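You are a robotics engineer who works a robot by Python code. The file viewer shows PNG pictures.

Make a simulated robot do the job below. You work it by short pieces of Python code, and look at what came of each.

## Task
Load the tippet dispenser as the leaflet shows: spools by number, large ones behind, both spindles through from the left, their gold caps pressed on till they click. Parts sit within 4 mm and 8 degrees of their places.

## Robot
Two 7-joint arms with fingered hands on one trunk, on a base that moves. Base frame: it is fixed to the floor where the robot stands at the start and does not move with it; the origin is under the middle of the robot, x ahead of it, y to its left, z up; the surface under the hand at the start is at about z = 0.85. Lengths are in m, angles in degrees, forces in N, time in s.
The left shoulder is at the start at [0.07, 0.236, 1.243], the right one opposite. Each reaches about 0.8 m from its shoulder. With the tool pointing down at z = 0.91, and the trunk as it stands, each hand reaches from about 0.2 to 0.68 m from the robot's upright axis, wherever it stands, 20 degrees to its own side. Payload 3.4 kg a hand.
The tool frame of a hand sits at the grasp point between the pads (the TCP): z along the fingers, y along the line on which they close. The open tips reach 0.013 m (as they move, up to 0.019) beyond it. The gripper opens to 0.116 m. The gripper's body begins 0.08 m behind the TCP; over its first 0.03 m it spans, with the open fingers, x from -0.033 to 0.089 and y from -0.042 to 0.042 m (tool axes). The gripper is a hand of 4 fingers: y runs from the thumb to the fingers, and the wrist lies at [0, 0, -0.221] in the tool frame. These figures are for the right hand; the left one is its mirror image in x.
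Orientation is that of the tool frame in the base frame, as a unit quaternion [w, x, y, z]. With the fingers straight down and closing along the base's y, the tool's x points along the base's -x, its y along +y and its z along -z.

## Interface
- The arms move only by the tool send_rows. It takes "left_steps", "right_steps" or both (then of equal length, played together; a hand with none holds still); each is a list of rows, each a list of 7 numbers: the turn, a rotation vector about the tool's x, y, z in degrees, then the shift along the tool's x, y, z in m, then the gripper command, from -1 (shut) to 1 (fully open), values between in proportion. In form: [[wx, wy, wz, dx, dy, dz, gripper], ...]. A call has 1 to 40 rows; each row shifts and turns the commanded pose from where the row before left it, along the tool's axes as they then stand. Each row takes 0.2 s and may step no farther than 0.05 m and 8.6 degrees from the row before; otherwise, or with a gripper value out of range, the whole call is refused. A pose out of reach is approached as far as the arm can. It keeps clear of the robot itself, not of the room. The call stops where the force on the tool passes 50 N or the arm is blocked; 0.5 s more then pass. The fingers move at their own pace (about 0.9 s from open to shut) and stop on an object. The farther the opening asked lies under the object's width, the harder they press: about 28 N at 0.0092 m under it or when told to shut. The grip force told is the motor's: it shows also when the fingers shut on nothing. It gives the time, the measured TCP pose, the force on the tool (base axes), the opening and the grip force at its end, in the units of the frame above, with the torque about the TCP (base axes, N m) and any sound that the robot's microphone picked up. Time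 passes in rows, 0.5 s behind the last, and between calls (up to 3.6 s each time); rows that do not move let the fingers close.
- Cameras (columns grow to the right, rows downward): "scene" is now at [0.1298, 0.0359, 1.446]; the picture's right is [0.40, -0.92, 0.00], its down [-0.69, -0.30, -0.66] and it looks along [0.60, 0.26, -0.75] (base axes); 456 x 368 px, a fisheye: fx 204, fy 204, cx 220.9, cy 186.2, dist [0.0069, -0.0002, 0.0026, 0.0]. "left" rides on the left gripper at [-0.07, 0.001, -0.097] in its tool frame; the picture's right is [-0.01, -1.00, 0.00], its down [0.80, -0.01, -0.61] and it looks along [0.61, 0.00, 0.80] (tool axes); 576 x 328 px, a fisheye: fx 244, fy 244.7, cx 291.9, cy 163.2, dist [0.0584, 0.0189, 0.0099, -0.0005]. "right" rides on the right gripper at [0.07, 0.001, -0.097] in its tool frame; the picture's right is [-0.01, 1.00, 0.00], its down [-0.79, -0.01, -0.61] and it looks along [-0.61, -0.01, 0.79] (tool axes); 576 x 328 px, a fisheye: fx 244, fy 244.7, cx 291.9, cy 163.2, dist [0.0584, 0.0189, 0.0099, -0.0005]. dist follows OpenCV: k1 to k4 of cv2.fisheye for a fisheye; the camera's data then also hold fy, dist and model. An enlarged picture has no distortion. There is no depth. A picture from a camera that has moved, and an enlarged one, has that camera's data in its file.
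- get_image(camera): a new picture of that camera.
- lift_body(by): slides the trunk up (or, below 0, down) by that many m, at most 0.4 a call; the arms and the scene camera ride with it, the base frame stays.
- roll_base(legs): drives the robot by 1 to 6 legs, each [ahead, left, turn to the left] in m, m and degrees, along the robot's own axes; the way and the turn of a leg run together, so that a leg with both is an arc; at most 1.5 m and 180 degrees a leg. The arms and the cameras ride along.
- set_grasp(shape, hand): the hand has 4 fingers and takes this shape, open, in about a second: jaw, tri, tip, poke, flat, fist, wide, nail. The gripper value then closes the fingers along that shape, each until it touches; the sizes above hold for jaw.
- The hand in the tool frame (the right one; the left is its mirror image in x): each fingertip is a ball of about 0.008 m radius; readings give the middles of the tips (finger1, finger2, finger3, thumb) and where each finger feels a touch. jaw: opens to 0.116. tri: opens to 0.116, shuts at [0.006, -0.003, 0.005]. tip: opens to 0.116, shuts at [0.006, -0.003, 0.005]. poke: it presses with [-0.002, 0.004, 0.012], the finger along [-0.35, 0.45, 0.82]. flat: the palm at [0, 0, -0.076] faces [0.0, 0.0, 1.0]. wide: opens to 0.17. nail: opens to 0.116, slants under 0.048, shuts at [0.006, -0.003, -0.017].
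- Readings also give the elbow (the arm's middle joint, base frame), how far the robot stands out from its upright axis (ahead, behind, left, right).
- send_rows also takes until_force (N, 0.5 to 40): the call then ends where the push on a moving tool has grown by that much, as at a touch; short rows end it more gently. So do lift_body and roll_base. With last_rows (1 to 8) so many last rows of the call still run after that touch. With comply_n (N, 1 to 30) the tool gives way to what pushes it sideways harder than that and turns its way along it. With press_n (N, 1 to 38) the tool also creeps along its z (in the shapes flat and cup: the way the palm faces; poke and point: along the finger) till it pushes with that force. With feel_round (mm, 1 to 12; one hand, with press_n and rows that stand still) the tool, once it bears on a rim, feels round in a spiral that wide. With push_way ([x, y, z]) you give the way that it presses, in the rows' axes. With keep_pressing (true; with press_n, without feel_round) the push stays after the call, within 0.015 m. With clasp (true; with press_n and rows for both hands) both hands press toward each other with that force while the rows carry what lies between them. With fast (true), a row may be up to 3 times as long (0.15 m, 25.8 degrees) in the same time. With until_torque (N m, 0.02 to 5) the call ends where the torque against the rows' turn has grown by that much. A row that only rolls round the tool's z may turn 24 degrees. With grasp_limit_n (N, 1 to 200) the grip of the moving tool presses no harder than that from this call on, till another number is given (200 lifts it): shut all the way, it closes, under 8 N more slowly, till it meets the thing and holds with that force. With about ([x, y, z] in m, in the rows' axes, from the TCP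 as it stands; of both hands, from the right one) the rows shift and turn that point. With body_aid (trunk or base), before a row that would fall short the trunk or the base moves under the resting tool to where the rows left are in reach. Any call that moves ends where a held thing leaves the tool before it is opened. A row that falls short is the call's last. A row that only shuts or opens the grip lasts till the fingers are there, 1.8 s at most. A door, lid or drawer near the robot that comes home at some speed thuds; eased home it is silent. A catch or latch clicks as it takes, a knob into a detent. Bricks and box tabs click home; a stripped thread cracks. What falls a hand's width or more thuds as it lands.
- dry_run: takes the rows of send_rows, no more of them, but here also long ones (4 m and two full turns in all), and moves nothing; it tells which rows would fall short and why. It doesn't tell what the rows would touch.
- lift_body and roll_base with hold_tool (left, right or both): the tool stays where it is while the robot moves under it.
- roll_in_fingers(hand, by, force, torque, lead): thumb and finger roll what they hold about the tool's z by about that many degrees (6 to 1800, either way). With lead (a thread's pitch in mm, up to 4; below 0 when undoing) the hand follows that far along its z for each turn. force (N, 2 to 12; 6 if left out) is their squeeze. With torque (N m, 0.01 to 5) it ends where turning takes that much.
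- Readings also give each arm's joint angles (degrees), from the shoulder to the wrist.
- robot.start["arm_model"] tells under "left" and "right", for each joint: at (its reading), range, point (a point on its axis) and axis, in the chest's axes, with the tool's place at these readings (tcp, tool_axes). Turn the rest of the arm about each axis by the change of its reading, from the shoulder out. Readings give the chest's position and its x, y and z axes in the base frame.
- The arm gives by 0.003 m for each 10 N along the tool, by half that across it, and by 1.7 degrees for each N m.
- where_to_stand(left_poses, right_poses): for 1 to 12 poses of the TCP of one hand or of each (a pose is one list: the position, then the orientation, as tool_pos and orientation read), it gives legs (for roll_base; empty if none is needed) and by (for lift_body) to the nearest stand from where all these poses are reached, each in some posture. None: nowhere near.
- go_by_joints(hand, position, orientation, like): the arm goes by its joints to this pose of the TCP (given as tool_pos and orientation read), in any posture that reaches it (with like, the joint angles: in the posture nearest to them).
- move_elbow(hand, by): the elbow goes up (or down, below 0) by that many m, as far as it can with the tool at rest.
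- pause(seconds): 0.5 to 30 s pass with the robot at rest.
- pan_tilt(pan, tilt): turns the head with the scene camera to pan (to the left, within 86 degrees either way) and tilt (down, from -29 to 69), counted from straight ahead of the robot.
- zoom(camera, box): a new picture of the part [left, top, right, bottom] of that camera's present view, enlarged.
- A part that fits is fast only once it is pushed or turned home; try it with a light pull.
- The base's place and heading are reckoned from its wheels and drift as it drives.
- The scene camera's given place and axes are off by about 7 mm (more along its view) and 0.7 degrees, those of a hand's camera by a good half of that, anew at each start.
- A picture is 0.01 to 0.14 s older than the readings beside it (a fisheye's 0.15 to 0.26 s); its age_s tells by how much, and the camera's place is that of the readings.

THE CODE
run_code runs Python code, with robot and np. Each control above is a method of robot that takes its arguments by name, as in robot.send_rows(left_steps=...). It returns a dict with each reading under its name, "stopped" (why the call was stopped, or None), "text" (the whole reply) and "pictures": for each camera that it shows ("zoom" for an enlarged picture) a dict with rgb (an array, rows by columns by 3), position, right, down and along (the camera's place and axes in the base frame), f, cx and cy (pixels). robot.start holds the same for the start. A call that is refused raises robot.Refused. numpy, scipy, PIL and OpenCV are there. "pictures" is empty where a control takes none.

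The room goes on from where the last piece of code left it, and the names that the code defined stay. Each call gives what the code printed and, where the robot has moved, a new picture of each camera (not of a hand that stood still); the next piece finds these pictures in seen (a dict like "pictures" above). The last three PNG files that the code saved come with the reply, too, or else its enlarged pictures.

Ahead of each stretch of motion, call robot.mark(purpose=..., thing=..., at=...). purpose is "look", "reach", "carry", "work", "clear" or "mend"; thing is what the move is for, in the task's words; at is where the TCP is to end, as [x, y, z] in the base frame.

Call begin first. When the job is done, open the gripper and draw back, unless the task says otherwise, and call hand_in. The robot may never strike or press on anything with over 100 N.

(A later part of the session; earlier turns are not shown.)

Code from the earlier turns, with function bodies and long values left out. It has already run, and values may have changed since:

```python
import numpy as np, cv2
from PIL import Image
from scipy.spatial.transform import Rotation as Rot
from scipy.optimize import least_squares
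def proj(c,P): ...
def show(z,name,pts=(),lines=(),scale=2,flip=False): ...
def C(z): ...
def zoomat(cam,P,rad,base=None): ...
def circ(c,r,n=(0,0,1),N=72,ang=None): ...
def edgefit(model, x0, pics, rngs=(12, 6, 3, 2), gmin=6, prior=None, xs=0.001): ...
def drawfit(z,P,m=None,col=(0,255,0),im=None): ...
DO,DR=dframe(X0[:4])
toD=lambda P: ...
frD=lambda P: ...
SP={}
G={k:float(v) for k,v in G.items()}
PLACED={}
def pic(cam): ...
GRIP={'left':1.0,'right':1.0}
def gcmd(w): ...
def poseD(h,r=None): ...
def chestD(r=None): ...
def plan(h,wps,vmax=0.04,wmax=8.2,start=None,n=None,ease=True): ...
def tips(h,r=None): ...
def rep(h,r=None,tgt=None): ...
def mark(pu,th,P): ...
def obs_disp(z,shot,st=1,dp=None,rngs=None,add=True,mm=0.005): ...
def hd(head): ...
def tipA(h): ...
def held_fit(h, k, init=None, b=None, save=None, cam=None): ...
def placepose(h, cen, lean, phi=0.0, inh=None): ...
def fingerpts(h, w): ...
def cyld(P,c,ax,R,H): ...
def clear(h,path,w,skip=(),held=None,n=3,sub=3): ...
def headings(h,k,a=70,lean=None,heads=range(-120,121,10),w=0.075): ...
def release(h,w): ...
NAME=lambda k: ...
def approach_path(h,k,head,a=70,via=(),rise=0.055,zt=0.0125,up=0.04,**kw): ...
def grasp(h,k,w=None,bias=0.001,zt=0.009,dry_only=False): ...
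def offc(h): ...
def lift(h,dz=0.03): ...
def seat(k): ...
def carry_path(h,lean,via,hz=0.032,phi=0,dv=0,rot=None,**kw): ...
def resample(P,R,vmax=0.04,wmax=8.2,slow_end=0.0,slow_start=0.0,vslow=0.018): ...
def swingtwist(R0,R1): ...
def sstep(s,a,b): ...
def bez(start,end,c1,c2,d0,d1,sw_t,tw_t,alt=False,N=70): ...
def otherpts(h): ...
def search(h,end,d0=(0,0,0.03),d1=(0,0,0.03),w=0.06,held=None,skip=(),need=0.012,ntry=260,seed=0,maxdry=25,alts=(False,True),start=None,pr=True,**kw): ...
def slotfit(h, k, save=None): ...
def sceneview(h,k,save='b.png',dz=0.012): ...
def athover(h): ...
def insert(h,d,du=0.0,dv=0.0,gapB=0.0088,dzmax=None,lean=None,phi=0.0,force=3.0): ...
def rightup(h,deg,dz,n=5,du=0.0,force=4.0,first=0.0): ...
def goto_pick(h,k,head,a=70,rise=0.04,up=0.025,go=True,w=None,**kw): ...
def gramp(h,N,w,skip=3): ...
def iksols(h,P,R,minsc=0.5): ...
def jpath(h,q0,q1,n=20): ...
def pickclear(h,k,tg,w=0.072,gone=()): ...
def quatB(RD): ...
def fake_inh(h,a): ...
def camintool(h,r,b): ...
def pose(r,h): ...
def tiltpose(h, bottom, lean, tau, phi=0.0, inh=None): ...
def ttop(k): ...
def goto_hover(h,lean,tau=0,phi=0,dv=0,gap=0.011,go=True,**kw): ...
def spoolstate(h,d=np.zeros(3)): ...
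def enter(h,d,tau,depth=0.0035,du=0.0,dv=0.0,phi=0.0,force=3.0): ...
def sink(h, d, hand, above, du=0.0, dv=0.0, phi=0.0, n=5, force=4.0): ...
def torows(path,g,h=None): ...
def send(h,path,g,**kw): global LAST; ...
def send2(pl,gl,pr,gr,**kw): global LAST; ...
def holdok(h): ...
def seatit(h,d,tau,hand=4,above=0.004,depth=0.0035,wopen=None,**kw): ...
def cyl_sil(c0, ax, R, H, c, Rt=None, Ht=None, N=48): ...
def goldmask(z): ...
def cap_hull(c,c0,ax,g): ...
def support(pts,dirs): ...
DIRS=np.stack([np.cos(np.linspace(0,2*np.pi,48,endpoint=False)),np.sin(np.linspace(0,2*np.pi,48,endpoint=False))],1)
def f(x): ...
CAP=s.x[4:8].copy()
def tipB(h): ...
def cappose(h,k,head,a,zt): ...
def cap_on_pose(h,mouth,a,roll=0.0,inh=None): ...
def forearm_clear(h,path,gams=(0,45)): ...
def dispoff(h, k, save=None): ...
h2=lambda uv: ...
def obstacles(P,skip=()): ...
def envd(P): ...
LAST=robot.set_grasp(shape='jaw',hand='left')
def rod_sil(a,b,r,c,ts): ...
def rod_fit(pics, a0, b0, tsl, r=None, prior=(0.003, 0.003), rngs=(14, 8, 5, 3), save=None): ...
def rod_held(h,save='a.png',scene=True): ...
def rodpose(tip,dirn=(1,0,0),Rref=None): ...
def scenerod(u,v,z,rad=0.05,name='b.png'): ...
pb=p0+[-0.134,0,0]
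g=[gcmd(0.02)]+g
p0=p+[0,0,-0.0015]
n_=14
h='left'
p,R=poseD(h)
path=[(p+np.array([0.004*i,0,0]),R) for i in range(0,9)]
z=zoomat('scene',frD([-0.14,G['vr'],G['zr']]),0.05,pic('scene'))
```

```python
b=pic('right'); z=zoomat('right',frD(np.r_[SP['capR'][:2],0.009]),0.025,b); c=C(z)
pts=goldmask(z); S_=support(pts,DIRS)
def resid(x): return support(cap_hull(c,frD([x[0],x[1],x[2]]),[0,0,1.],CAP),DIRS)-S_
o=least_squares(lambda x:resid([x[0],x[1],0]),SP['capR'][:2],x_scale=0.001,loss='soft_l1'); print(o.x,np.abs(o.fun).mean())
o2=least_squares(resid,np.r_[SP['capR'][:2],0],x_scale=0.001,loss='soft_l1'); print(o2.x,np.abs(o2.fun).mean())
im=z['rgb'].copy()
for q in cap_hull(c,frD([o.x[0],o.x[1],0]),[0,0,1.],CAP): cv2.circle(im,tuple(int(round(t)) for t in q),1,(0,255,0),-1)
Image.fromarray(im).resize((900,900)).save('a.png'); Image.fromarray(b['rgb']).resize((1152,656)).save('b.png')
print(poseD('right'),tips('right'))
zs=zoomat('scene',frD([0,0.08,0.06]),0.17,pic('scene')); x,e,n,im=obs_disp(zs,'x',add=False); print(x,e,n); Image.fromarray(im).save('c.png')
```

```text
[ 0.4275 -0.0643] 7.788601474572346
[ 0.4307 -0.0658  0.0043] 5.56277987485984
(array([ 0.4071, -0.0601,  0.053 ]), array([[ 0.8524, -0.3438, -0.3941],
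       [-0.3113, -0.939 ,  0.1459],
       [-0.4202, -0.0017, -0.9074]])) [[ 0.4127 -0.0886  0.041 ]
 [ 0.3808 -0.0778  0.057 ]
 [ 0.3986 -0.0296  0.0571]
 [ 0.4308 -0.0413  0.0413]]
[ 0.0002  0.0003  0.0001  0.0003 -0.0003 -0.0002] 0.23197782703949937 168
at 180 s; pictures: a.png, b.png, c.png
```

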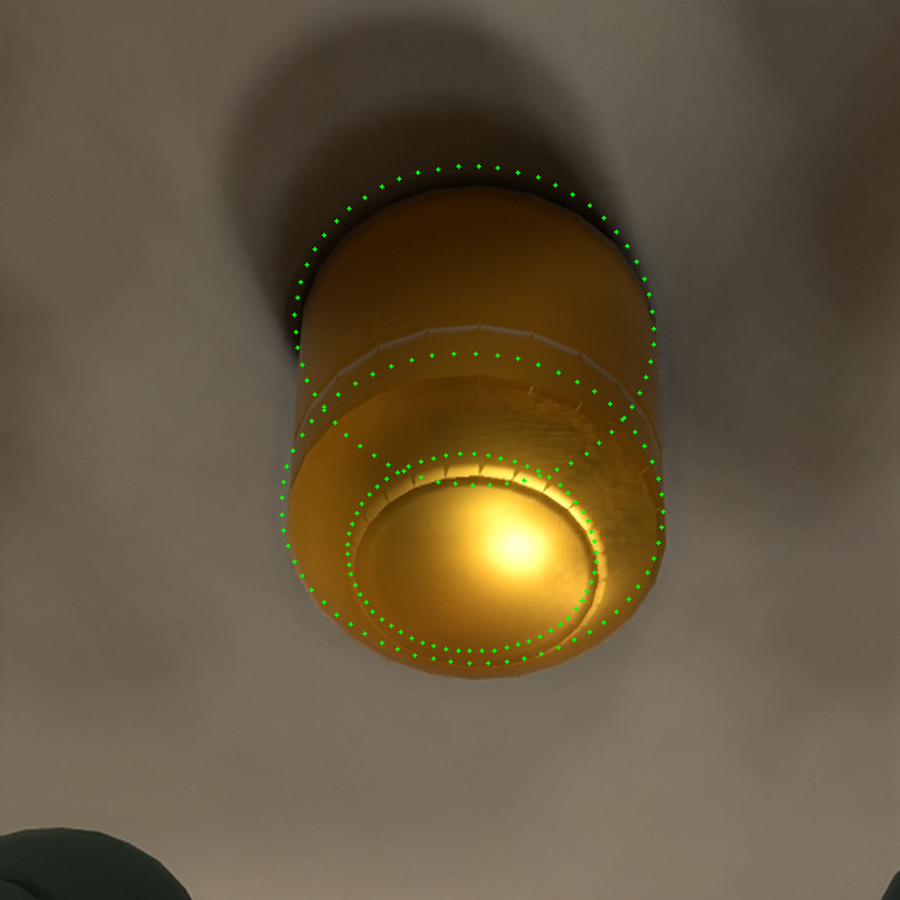

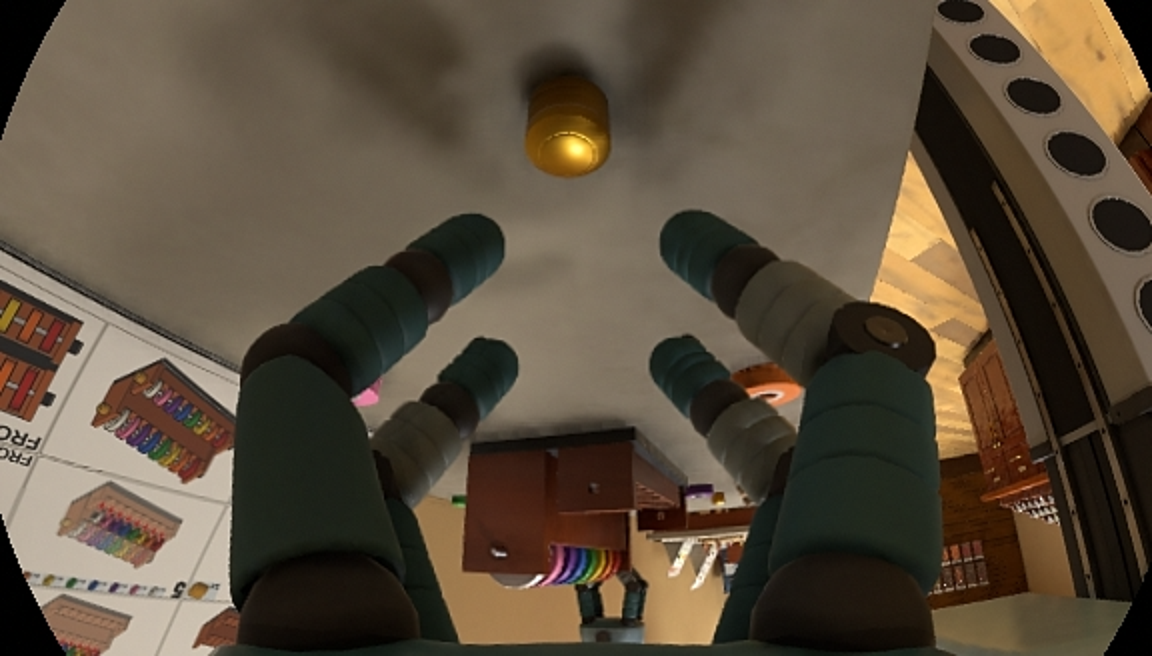

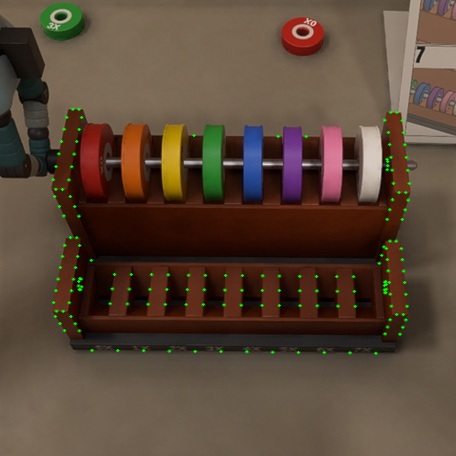

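```python
s=z['rgb'].shape[0]/900.
bot=np.array([(475,186),(420,194),(360,225),(320,270),(540,196),(595,226),(635,272)])*s
band=np.array([(478,326),(426,330),(378,347),(334,374),(528,333),(577,352),(620,382)])*s
sid=np.array([(478,376),(400,387),(330,428),(287,520),(310,600),(380,658),(478,680),(580,657),(645,600),(667,530),(610,410)])*s
top=np.array([(478,463),(400,485),(352,555),(380,625),(480,667),(580,628),(607,565),(570,493)])*s
def ell(c,cen,r,pts):
    P=proj(c,circ(cen,r,(0,0,1),360)[0]); d=np.linalg.norm(P[None]-pts[:,None],axis=-1).min(1); m=P.mean(0)
    i=np.linalg.norm(P[None]-pts[:,None],axis=-1).argmin(1); return d*np.sign(np.linalg.norm(pts-m,axis=1)-np.linalg.norm(P[i]-m,axis=1))
def rs(x):
    return np.r_[ell(c,frD([x[0],x[1],0.0003]),x[2],bot),ell(c,frD([x[0],x[1],x[6]]),x[2],band),ell(c,frD([x[0],x[1],x[3]]),x[2],sid),ell(c,frD([x[0],x[1],x[4]]),x[5],top)]
o=least_squares(rs,[0.4275,-0.0643,0.0109,0.0157,0.0187,0.007,0.013],x_scale=0.001,diff_step=None,jac='3-point',loss='soft_l1'); print(o.x,np.abs(o.fun).mean())
print(toD(c['position']))
```

```text
[ 0.4264 -0.0643  0.0109  0.0161  0.0185  0.0073  0.0122] 0.9714628657910437
[ 0.5033 -0.0967  0.1103]
at 180 s; pictures: none, as the robot has not moved
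```

```python
CAP=np.array([0.0109,0.0161,0.0185,0.0073]); SP['capR'][:2]=[0.4264,-0.0643]
h='right'; p,R=poseD(h); T=tips(h); B=T[[0,3]].mean(0); dp=np.r_[SP['capR'][:2],0.0108]-B; print(dp)
mark('reach','gold cap for the rear spindle',p+dp)
path=[(p,R),(p+dp*[0.7,0.7,0.35],R),(p+dp*[1,1,0.75],R),(p+dp,R),(p+dp,R),(p+dp,R)]
send(h,path,[GRIP[h],GRIP[h],gcmd(0.033),gcmd(0.030),-1.0])
print(tips(h),LAST.get('right_touch'))
b=pic('right'); z=zoomat('right',frD(np.r_[SP['capR'][:2],0.009]),0.025,b); c=C(z); im=z['rgb'].copy()
for q in cap_hull(c,frD(np.r_[SP['capR'][:2],0]),[0,0,1.],CAP): cv2.circle(im,tuple(int(round(t)) for t in q),1,(0,255,0),-1)
Image.fromarray(im).resize((900,900)).save('a.png')
```

```text
[ 0.0047  0.0006 -0.0304]
right P[ 0.4113 -0.0595  0.0231] open 0.0164 grip 0.0 F[-0.8 -0.5  0.3] err mm [-0.4 -0.   0.5] deg [ 0.02 -0.07  0.06]
   q [104.4, 121.4, -123.2, 126.0, 94.9, -67.0, -158.1] elbow [ 0.517 -0.388  0.3  ] stopped None t 182.7 []
[[ 0.4197 -0.0823  0.0112]
 [ 0.3903 -0.0605  0.0272]
 [ 0.3976 -0.0435  0.0277]
 [ 0.433  -0.046   0.0115]] None
at 183 s; pictures: scene, right, a.png
```

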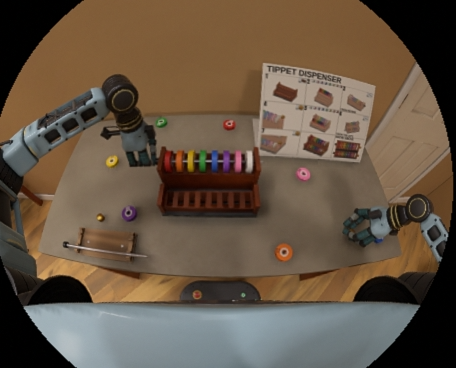

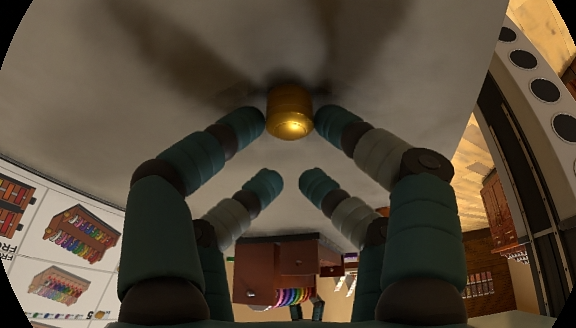

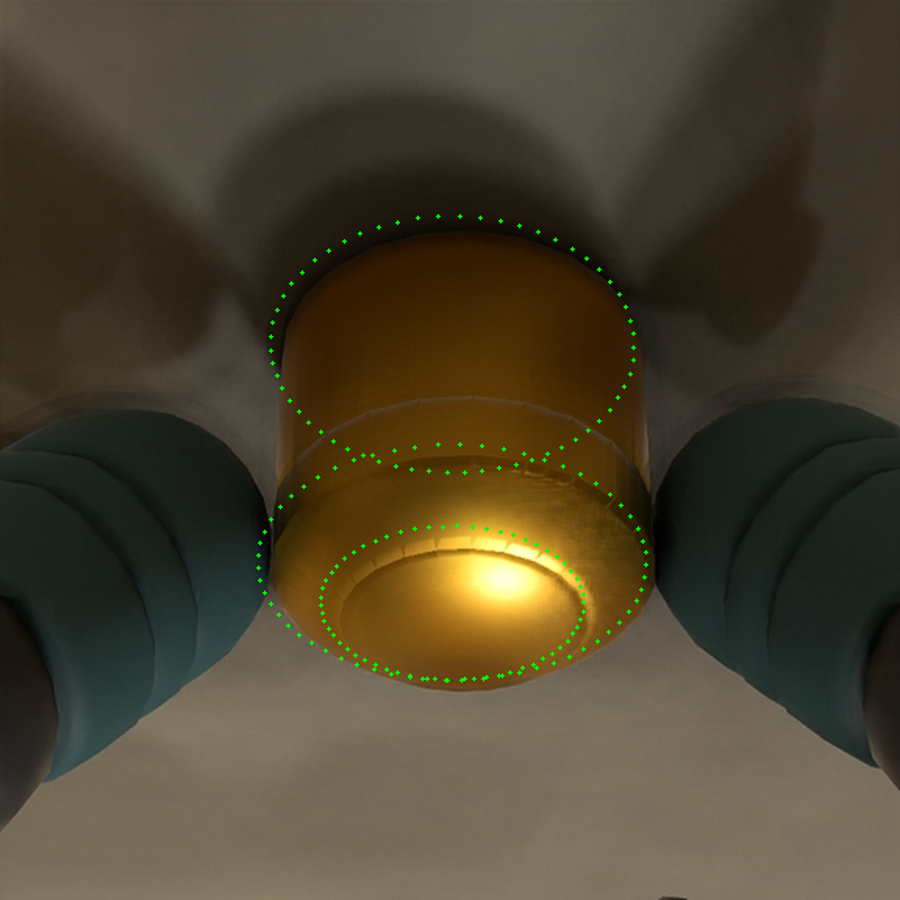

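```python
print(LAST['text'])
p=poseD(h); send(h,[p,p],-1.0); print(LAST['text'])
```

```text
clock: 182.7
left_tool_pos: [0.5523, 0.5429, 0.9539]
left_orientation: [0.001, 0.772, -0.635, 0.0]
left_force: [-1.2, 3.2, 0.4]
left_mean force: [-0.94, 3.55, -0.39]
left_torque: [0.03, -0.04, -0.02]
left_opening: 0.0001
left_grip_force: 28.0
left_shape: jaw
left_fingertips: [[-0.0189, 0.0063, 0.0041], [0.0188, 0.0045, 0.0041], [0.0186, -0.0049, 0.004], [-0.0184, -0.0024, 0.0037]]
left_joint angles: [87.2, 52.2, -90.1, 106.1, 87.8, -88.3, -126.4]
left_elbow: [0.3049, 0.7273, 1.1864]
right_tool_pos: [0.4932, -0.0625, 0.8753]
right_orientation: [0.163, -0.635, 0.742, 0.139]
right_force: [-0.6, 0.7, 0.3]
right_mean force: [-0.01, 0.01, 0.13]
right_torque: [0.02, 0.0, 0.01]
right_opening: 0.0164
right_grip_force: 0.0
right_shape: tip
right_fingertips: [[0.0192, 0.0186, 0.0042], [-0.0194, 0.0082, 0.0044], [-0.0186, -0.0103, 0.0036], [0.0191, -0.0201, 0.004]]
right_joint angles: [104.4, 121.4, -123.2, 126.0, 94.9, -67.0, -158.1]
right_elbow: [0.1912, -0.2315, 1.1496]
right joints allow a turn about the tool's z of: [330.0, -10.0]
trunk travel left (down, up): [-0.702, 0.238]
robot x, y, heading: [0.1383, 0.2486, 11.1]
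stands out: [0.513, 0.263, 0.499, 0.546]
chest position: [0.1413, 0.2503, 1.1941]
chest axes: [[0.9801, 0.1985, -0.0016], [-0.1985, 0.9801, -0.0003], [0.0015, 0.0006, 1.0]]
head pan, tilt: [0.1, 58.1]
right P[ 0.4114 -0.0594  0.0231] open 0.0145 grip 28.4 F[ 0.2 -0.  -0.6] err mm [0.  0.1 0. ] deg [0.01 0.   0.01]
   q [104.4, 121.4, -123.2, 126.0, 94.9, -67.0, -158.1] elbow [ 0.517 -0.388  0.3  ] stopped None t 183.6 [('right_touch', [[0.019, 0.0102, 0.0041], None, None, [0.0187, -0.0127, 0.0032]])]
clock: 183.6
left_tool_pos: [0.5524, 0.5429, 0.9539]
left_orientation: [0.001, 0.772, -0.635, 0.0]
left_force: [-0.4, 3.2, -0.7]
left_mean force: [-0.49, 3.72, -0.42]
left_torque: [-0.03, 0.01, -0.04]
left_opening: 0.0001
left_grip_force: 27.5
left_shape: jaw
left_fingertips: [[-0.0189, 0.0063, 0.0041], [0.0188, 0.0045, 0.0041], [0.0186, -0.0049, 0.004], [-0.0184, -0.0024, 0.0037]]
left_joint angles: [87.2, 52.2, -90.1, 106.1, 87.8, -88.3, -126.4]
left_elbow: [0.3049, 0.7273, 1.1864]
right_tool_pos: [0.4932, -0.0625, 0.8753]
right_orientation: [0.163, -0.635, 0.742, 0.139]
right_force: [0.0, -0.2, -0.6]
right_mean force: [-0.15, -0.09, 0.15]
right_torque: [-0.04, 0.02, 0.04]
right_opening: 0.0145
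right_grip_force: 28.4
right_shape: tip
right_fingertips: [[0.0195, 0.0152, 0.0032], [-0.019, 0.005, 0.0037], [-0.019, -0.0046, 0.0043], [0.0187, -0.0166, 0.0028]]
right_touch: [[0.019, 0.0102, 0.0041], -, -, [0.0187, -0.0127, 0.0032]]
right_joint angles: [104.4, 121.4, -123.2, 126.0, 94.9, -67.0, -158.1]
right_elbow: [0.1912, -0.2315, 1.1496]
right joints allow a turn about the tool's z of: [330.0, -10.0]
trunk travel left (down, up): [-0.702, 0.238]
robot x, y, heading: [0.1383, 0.2486, 11.2]
stands out: [0.513, 0.263, 0.499, 0.546]
chest position: [0.1413, 0.2503, 1.1941]
chest axes: [[0.9801, 0.1985, -0.0017], [-0.1985, 0.9801, -0.0003], [0.0016, 0.0006, 1.0]]
head pan, tilt: [0.1, 58.1]
at 184 s; pictures: scene
```

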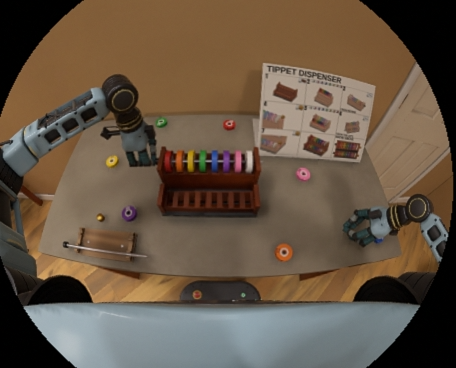

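```python
def cap_fit(h,init,save='a.png',b=None):
    # mouth centre and axis (toward the closed end) in the tool frame
    p,R=pose(LAST,h); b=b or pic(h); c0,n0=init; z=zoomat(h,p+R@(c0+0.009*n0),0.024,b); c=C(z)
    a1=np.array([0,1.,0]); a1=a1-n0*(a1@n0); a1/=np.linalg.norm(a1); a2=np.cross(n0,a1); N=48; t=np.linspace(0,2*np.pi,N,endpoint=False)
    ct=R.T@(c['position']-p); rings=[(0.0003,CAP[0]),(0.0122,CAP[0]),(CAP[1],CAP[0]),(CAP[2],CAP[3])]
    def get(x):
        n=n0+(a1*x[3]+a2*x[4])*100; n/=np.linalg.norm(n); return c0+0.009*n0+x[:3]-0.009*n,n
    def pts(x):
        cc,n=get(x); u1=a1-n*(a1@n); u1/=np.linalg.norm(u1); u2=np.cross(n,u1); rad=np.cos(t)[:,None]*u1+np.sin(t)[:,None]*u2; tg=-np.sin(t)[:,None]*u1+np.cos(t)[:,None]*u2
        P=np.vstack([cc+n*hh+r*rad for hh,r in rings]); return P,np.vstack([tg]*4),np.vstack([rad]*4)
    P,T,Rd=pts(np.zeros(5)); v=ct-P; v/=np.linalg.norm(v,axis=1)[:,None]; f=(v*Rd).sum(1); k=np.repeat(np.arange(4),N)
    m=np.where(k<2,f>0.12,np.abs(Rd@a1)<0.93)
    def mod(x,c):
        P,T,_=pts(x); return p+P@R.T,T@R.T,m
    best=None
    for d0 in [np.zeros(5)]+[np.r_[a2*s,0,0] for s in (-0.001,0.001)]+[np.r_[0,0,0,0,s] for s in (-0.0012,0.0012)]:
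        x,e,nn,obs=edgefit(mod,d0,[z],(12,8,5,3,3),gmin=1.5,prior=lambda x:np.r_[x[:3]/0.003,x[3:]/0.003])
        cq,q,n_,ok=obs[0]; r_=((proj(cq,mod(x,cq)[0])-q)*n_).sum(1); ok=ok&(np.abs(r_)<1.5)
        if best is None or ok.sum()>best[0]: best=(ok.sum(),x,e,ok)
    nn,x,e,ok=best; cc,n=get(x)
    z2=dict(z); z2['rgb']=np.clip((z['rgb']/255.)**0.7*255,0,255).astype(np.uint8)
    if save: Image.fromarray(drawfit(z2,mod(x,c)[0],m)).resize((900,900)).save(save)
    print('cap mouth',(cc*1000).round(1),'n',n.round(3),'a %.1f side %.1f'%(np.degrees(np.arctan2(-n[0],-n[2])),np.degrees(np.arcsin(n[1]))),'e %.2f n %d/%d'%(e,nn,m.sum()))
    return cc,n
p,R=poseD('right'); init=(R.T@(np.r_[SP['capR'][:2],0]-p),R.T@[0,0,1.]); print(init)
CAPH=cap_fit('right',init)
print('world',p+R@CAPH[0],R@CAPH[1])
```

```text
(array([ 0.024 , -0.0005,  0.0144]), array([-0.4194, -0.0025, -0.9078]))
cap mouth [23.6 -0.4 13.3] n [-0.417 -0.016 -0.909] a 24.7 side -0.9 e 0.39 n 95/115
world [ 0.4264 -0.0644  0.0011] [0.007  0.0122 0.9999]
at 184 s; pictures: a.png
```

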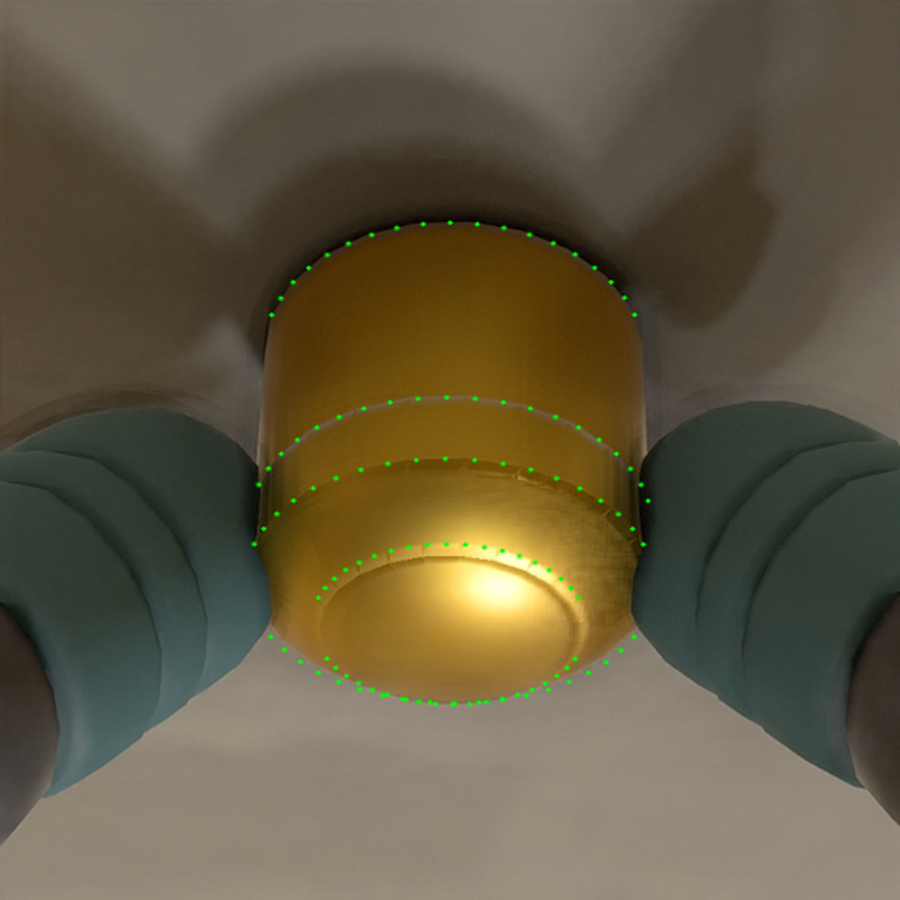

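```python
h='right'; PLACED['capR']=1
Pc,Rc=chestD()
for roll in (-40,-20,0,20,40):
    e=cap_on_pose(h,[G['L']+0.028,G['vr'],G['zr']],25,roll,CAPH); e2=cap_on_pose(h,[G['L'],G['vr'],G['zr']],25,roll,CAPH)
    Q,El=iksols(h,*e,0.3); Q2,_=iksols(h,*e2,0.3)
    print(roll,len(Q),len(Q2),clear(h,[e2],0.02),np.degrees(Rot.from_matrix(poseD(h)[1].T@e[1]).magnitude()).round())
    if len(Q): print('   ',np.degrees(Q[[0,len(Q)//2,-1]]).round(0).tolist())
paths={}
for roll in (0,20,-20):
    e=cap_on_pose(h,[G['L']+0.028,G['vr'],G['zr']],25,roll,CAPH)
    paths[roll]=search(h,e,d0=(0,0,0.025),d1=(0.02,0,0),w=0.02,vmax=0.04,wmax=8.3,slow_end=0.025,slow_start=0.02)
```

```text
-40 40 42 [(2.3, 'disp', 'row 1', 'pt 30'), (22.1, 'L7', 'row 1', 'pt 30'), (33.2, 'leaf', 'row 1', 'pt 54')] 166.0
    [[68.0, 52.0, -92.0, 74.0, 157.0, -77.0, 24.0], [76.0, 51.0, -104.0, 74.0, -15.0, 76.0, -161.0], [27.0, 25.0, -10.0, 74.0, -80.0, 107.0, -133.0]]
-20 39 41 [(2.3, 'disp', 'row 1', 'pt 30'), (22.1, 'L7', 'row 1', 'pt 30'), (52.0, 'L6', 'row 1', 'pt 30')] 180.0
    [[69.0, 58.0, -92.0, 83.0, 154.0, -67.0, 9.0], [22.0, 20.0, -1.0, 83.0, 90.0, -106.0, 32.0], [22.0, 17.0, 2.0, 83.0, -93.0, 109.0, -148.0]]
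0 40 44 [(2.3, 'disp', 'row 1', 'pt 30'), (22.1, 'L7', 'row 1', 'pt 30'), (52.0, 'L6', 'row 1', 'pt 30')] 166.0
    [[17.0, 11.0, 9.0, 91.0, 78.0, -107.0, 15.0], [16.0, 23.0, -1.0, 91.0, 90.0, -97.0, 16.0], [17.0, 14.0, 7.0, 91.0, -99.0, 105.0, -164.0]]
20 37 37 [(2.3, 'disp', 'row 1', 'pt 30'), (22.1, 'L7', 'row 1', 'pt 30'), (52.0, 'L6', 'row 1', 'pt 30')] 152.0
    [[12.0, 11.0, 11.0, 98.0, 77.0, -100.0, -2.0], [11.0, 36.0, -9.0, 98.0, 100.0, -77.0, -2.0], [36.0, 63.0, -53.0, 98.0, -46.0, 52.0, 164.0]]
40 62 62 [(2.3, 'disp', 'row 1', 'pt 30'), (22.1, 'L7', 'row 1', 'pt 30'), (51.1, 'table', 'row 1', 'pt 6')] 138.0
    [[6.0, 10.0, 12.0, 102.0, 79.0, -92.0, -21.0], [9.0, 0.0, 19.0, 102.0, -109.0, 101.0, 156.0], [6.0, 13.0, 10.0, 102.0, -98.0, 89.0, 159.0]]
path ok: 24 rows, 0.33 m (direct 0.30), alt False, 229 cands, 0 dry fails [(7.5, 'table', 'row 1', 'pt 30'), (30.3, 'disp', 'row 24', 'pt 30'), (50.1, 'L7', 'row 24', 'pt 30')]
path ok: 22 rows, 0.33 m (direct 0.30), alt False, 230 cands, 0 dry fails [(7.6, 'table', 'row 1', 'pt 30'), (30.3, 'disp', 'row 22', 'pt 30'), (47.2, 'S6', 'row 17', 'pt 0')]
path ok: 26 rows, 0.33 m (direct 0.29), alt False, 228 cands, 1 dry fails [(7.5, 'table', 'row 1', 'pt 30'), (30.3, 'disp', 'row 26', 'pt 30'), (50.1, 'L7', 'row 26', 'pt 30')]
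at 184 s; pictures: scene
```

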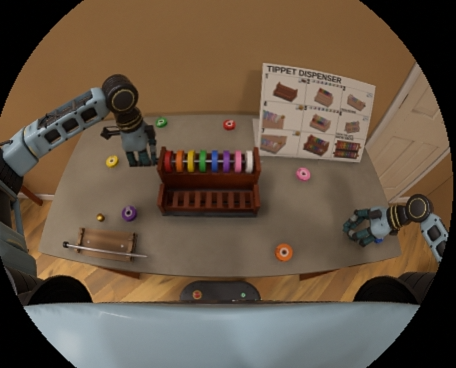

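```python
path=paths[0]; mark('carry','gold cap for the rear spindle',path[-1][0]+[-0.027,0,0])
send(h,path,-1.0)
CAPH=cap_fit('right',CAPH); p,R=poseD(h); print('mouth',p+R@CAPH[0],R@CAPH[1])
b=pic('right'); z=zoomat('right',frD([G['L']+0.01,G['vr'],G['zr']]),0.045,b); z['rgb']=np.clip((z['rgb']/255.)**0.7*255,0,255).astype(np.uint8)
show(C(z),'b.png',[frD([G['L'],G['vr'],G['zr']]),frD([G['L']+0.0145,G['vr'],G['zr']]),frD(p+R@CAPH[0])])
z=zoomat('scene',frD([0.16,G['vr'],G['zr']]),0.04,pic('scene')); show(C(z),'c.png',[frD([G['L'],G['vr'],G['zr']]),frD([G['L']+0.0145,G['vr'],G['zr']]),frD(p+R@CAPH[0])])
```

```text
right P[0.1813 0.1205 0.0859] open 0.0140 grip 28.4 F[-0.3 -0.6 -0.2] err mm [-0.2  2.8  2.2] deg [-0.33  0.13 -0.21]
   q [69.1, 63.2, -92.7, 91.3, 153.5, -55.4, -8.7] elbow [ 0.503 -0.135  0.294] stopped None t 189.0 [('right_touch', [[0.0178, 0.0093, 0.0036], None, None, [0.0182, -0.0125, 0.0026]])]
cap mouth [23.5 -0.2 12.3] n [-0.404  0.029 -0.914] a 23.9 side 1.7 e 0.48 n 76/116
mouth [0.1603 0.1202 0.1022] [0.9991 0.042  0.0111]
at 189 s; pictures: scene, right, a.png, b.png, c.png
```

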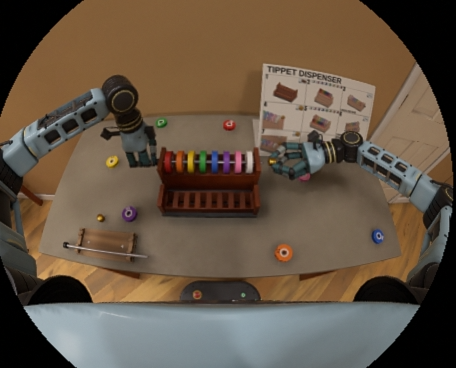

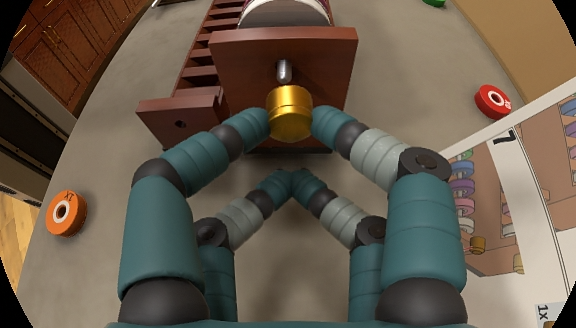

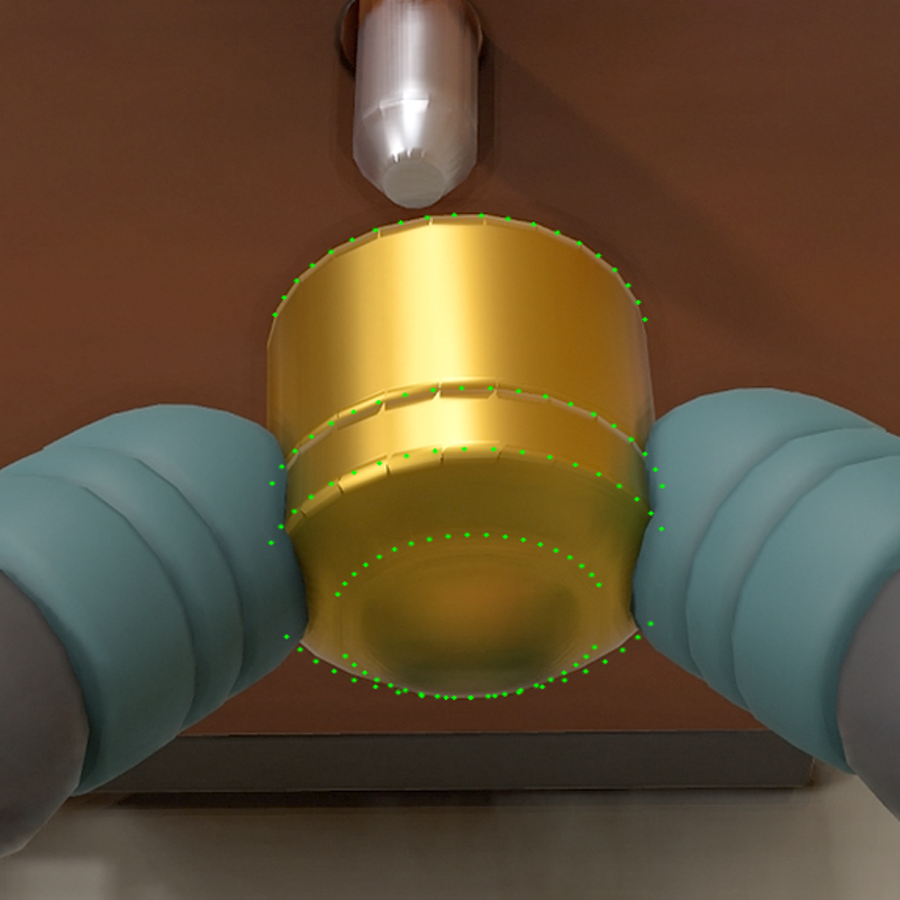

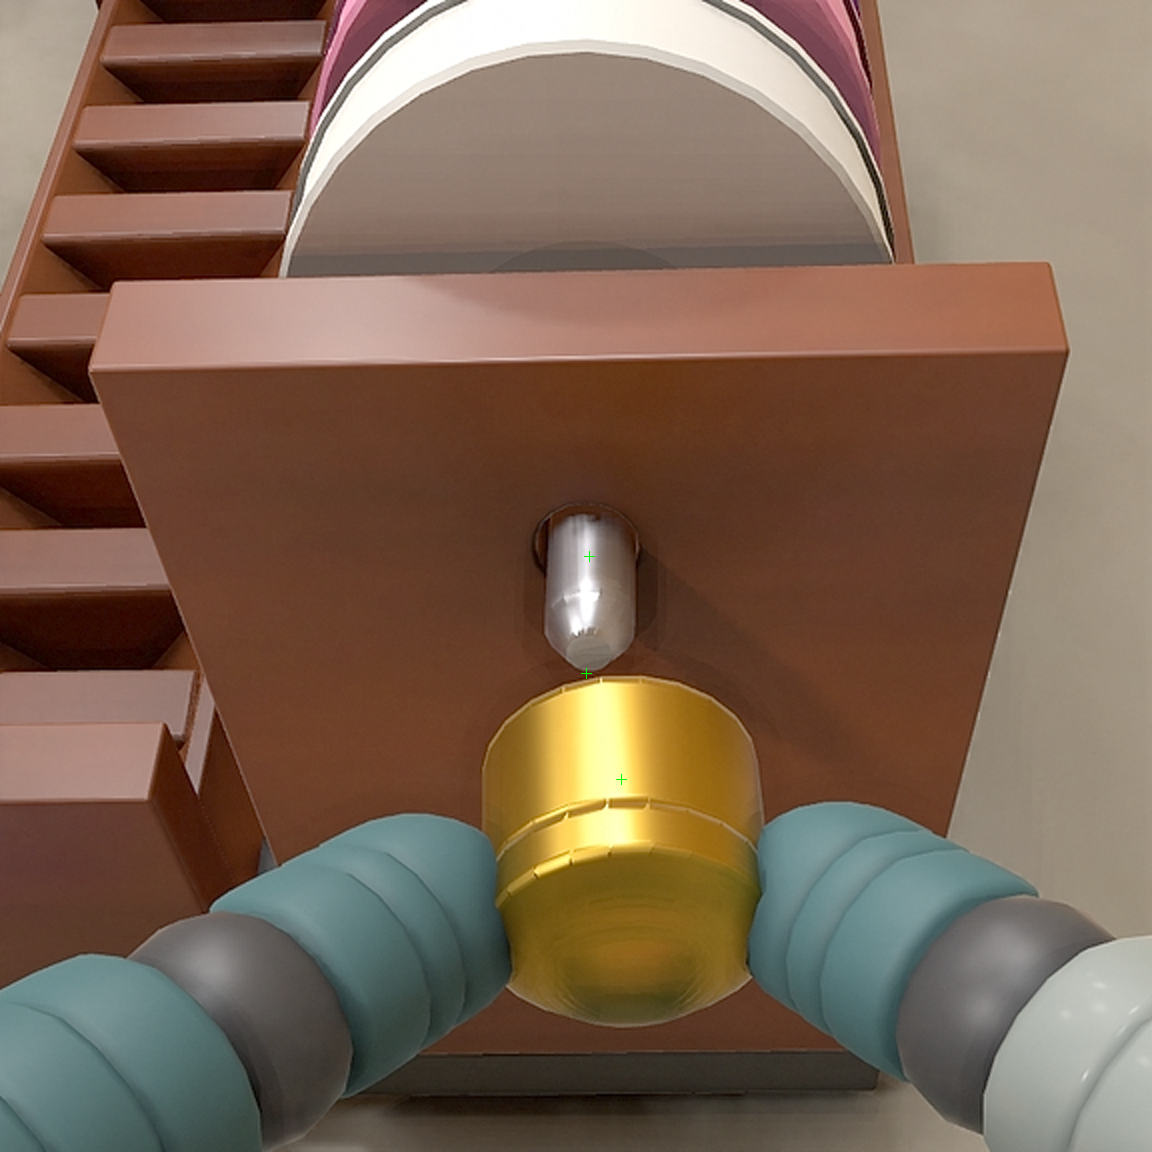

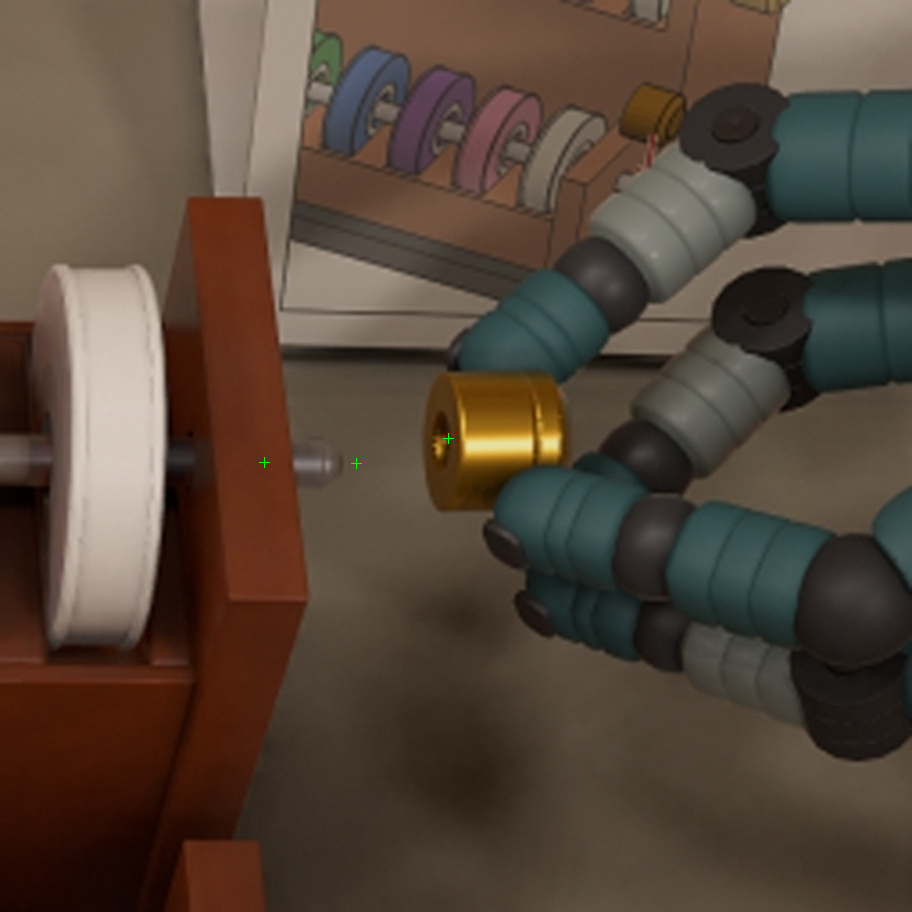

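```python
p,R=poseD(h); m0=p+R@CAPH[0]
R1=Rot.from_rotvec([0,0,np.radians(-1.5)]).as_matrix()@R
def cp(m,R=R1): return (np.array(m)-R@CAPH[0],R)
mark('carry','gold cap for the rear spindle',cp([0.135,0.1174,0.1001])[0])
path=[(p,R),cp([0.155,0.1180,0.1005]),cp([0.150,0.1174,0.1001]),cp([0.1465,0.1174,0.1001])]
send(h,path,-1.0,until_force=4)
def caplook(v,z_,u=0.145):
    global CAPH
    CAPH=cap_fit('right',CAPH); p,R=poseD('right'); print('mouth',p+R@CAPH[0],R@CAPH[1])
    zz=zoomat('scene',frD([u,v,z_]),0.03,pic('scene')); show(C(zz),'c.png',[frD([G['L'],v,z_]),frD(p+R@CAPH[0])])
    rep('left')
caplook(G['vr'],G['zr'])
z=zoomat('scene',frD([-0.14,G['vr'],G['zr']]),0.03,pic('scene')); z['rgb']=np.clip((z['rgb']/255.)**0.6*255,0,255).astype(np.uint8)
show(C(z),'b.png',list(circ(frD([-G['L']-0.012,G['vr'],G['zr']]),0.0105,DR@[1,0,0],16)[0]))
```

```text
right P[0.1651 0.1176 0.0837] open 0.0140 grip 27.8 F[1.5 0.2 0.2] err mm [-2.4  0.4 -0.1] deg [ 0.34 -0.15  0.2 ]
   q [64.5, 63.4, -87.3, 94.5, 149.7, -52.1, -5.3] elbow [ 0.5   -0.139  0.28 ] stopped None t 190.2 [('right_touch', [[0.0183, 0.0087, 0.0031], None, None, [0.0188, -0.0125, 0.0027]])]
cap mouth [23.6 -0.6 12.3] n [-0.406 -0.011 -0.914] a 24.0 side -0.6 e 0.54 n 78/114
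mouth [0.144  0.1173 0.1   ] [ 0.9997 -0.0206  0.012 ]
left P[-0.1752  0.119   0.1016] open 0.0001 grip 28.3 F[-3.8  0.5  0.1]
   q [87.4, 52.3, -90.2, 106.4, 87.8, -88.2, -126.2] elbow [-0.401 -0.082  0.337] stopped None t 190.2 [('right_touch', [[0.0183, 0.0087, 0.0031], None, None, [0.0188, -0.0125, 0.0027]])]
at 190 s; pictures: scene, right, a.png, c.png, b.png
```

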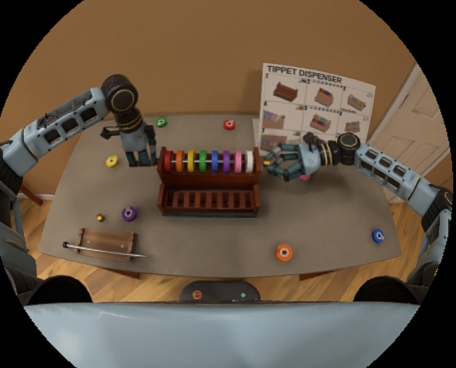

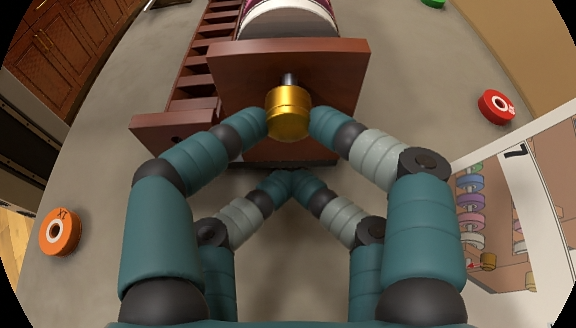

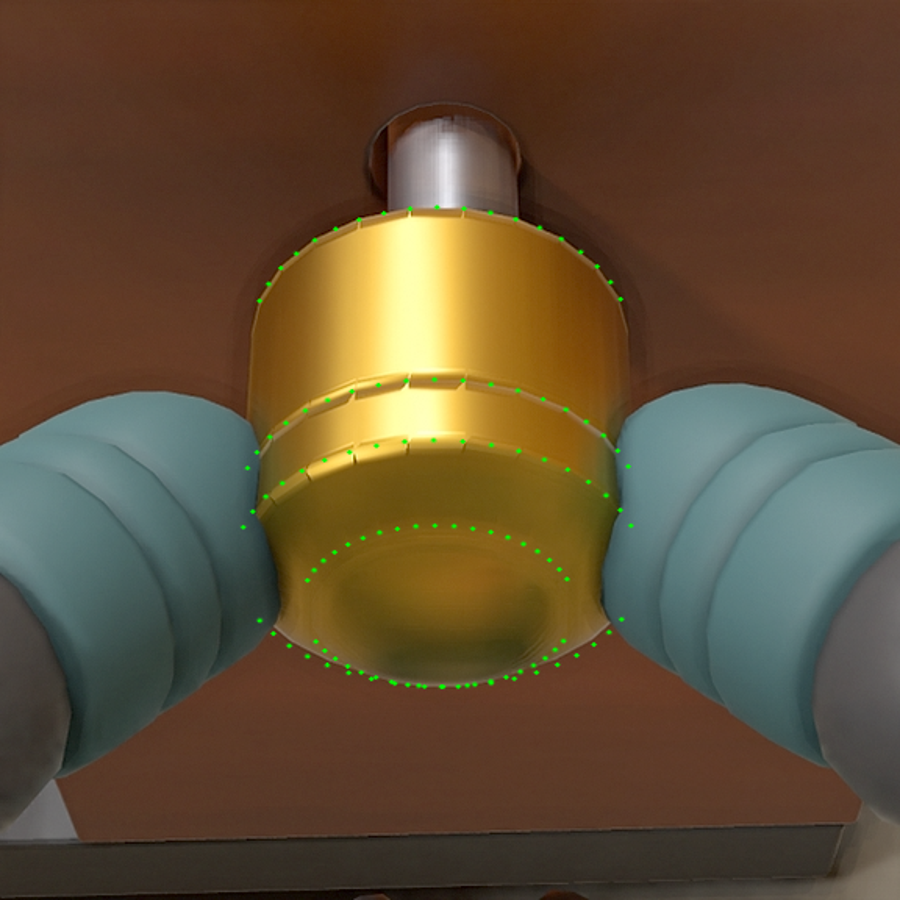

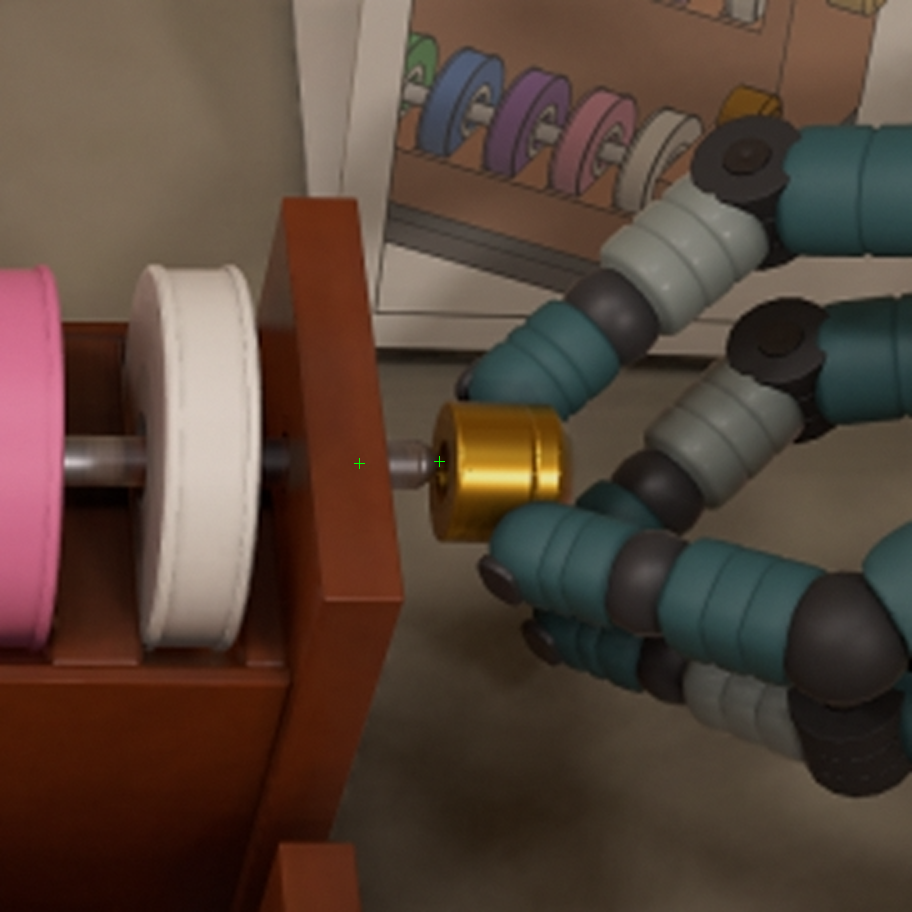

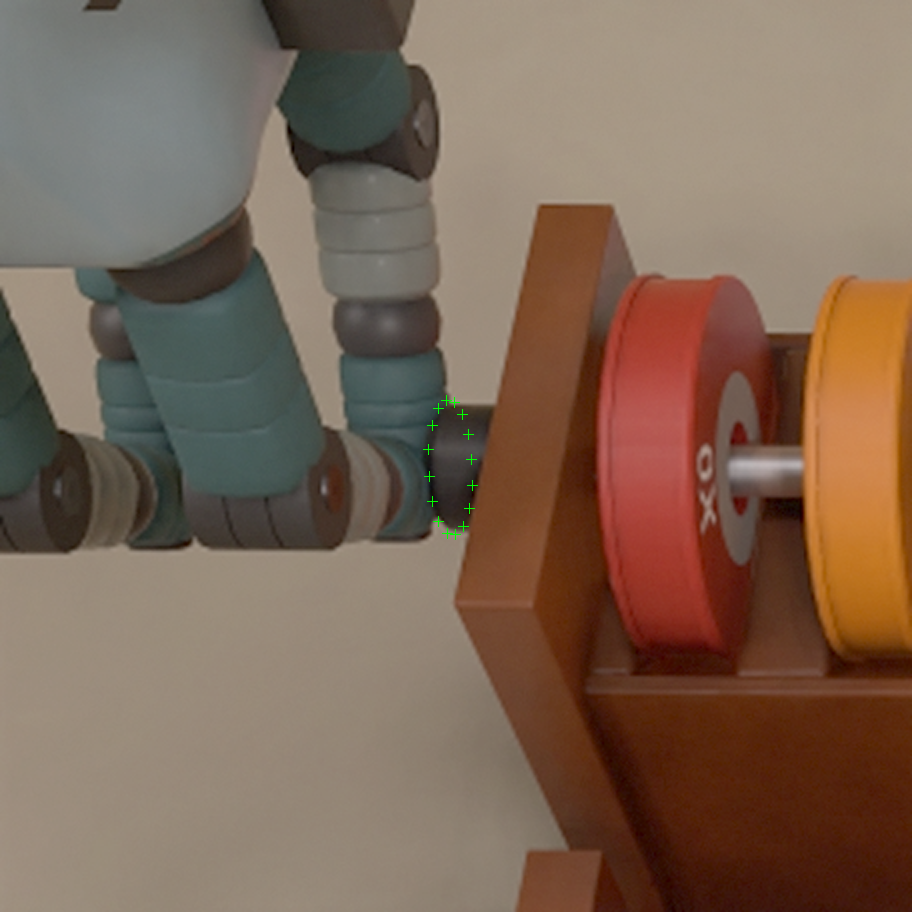

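```python
p,R=poseD(h); mark('work','gold cap for the rear spindle',p+[-0.012,0.0008,0.0006])
dd=np.array([0,0.0008,0.0006])
path=[(p,R),(p+dd+[-0.0005,0,0],R)]+[(p+dd+[-0.0005-0.002*i,0,0],R) for i in range(1,7)]
send(h,path,-1.0,until_force=6); print(LAST['text'][:300])
caplook(G['vr'],G['zr'])
```

```text
right P[0.156  0.1189 0.0841] open 0.0143 grip 27.7 F[ 3.9 -0.4 -0.9] err mm [ 3.5  0.6 -0.2] deg [ 0.06  0.12 -0.02]
   q [64.6, 62.2, -87.3, 95.3, 148.9, -50.5, -4.0] elbow [ 0.498 -0.134  0.28 ] stopped None t 192.1 [('right_touch', [[0.0183, 0.0098, 0.0034], None, None, [0.0193, -0.0116, 0.0033]]), ('heard', 'snap')]
clock: 192.1
left_tool_pos: [0.5525, 0.5428, 0.9539]
left_orientation: [0.001, 0.772, -0.635, 0.0]
left_force: [-1.0, 6.0, 0.0]
left_torque: [0.01, -0.02, -0.04]
left_opening: 0.0001
left_grip_force: 27.7
left_shape: jaw
left_fingertips: [[-0.0189, 0.0063, 0.0041], [0.0188, 0.0045, 0.0041], [0.0186,
cap mouth [23.4 -0.7 12.1] n [-0.404  0.004 -0.915] a 23.9 side 0.2 e 0.53 n 72/115
mouth [0.1353 0.1185 0.1004] [ 0.9999 -0.0067  0.012 ]
left P[-0.175   0.119   0.1017] open 0.0001 grip 27.7 F[-6.1  0.2  0. ]
   q [87.4, 52.4, -90.2, 106.4, 87.8, -88.2, -126.3] elbow [-0.401 -0.082  0.337] stopped None t 192.1 [('right_touch', [[0.0183, 0.0098, 0.0034], None, None, [0.0193, -0.0116, 0.0033]]), ('heard', 'snap')]
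at 192 s; pictures: scene, right, a.png, c.png
```

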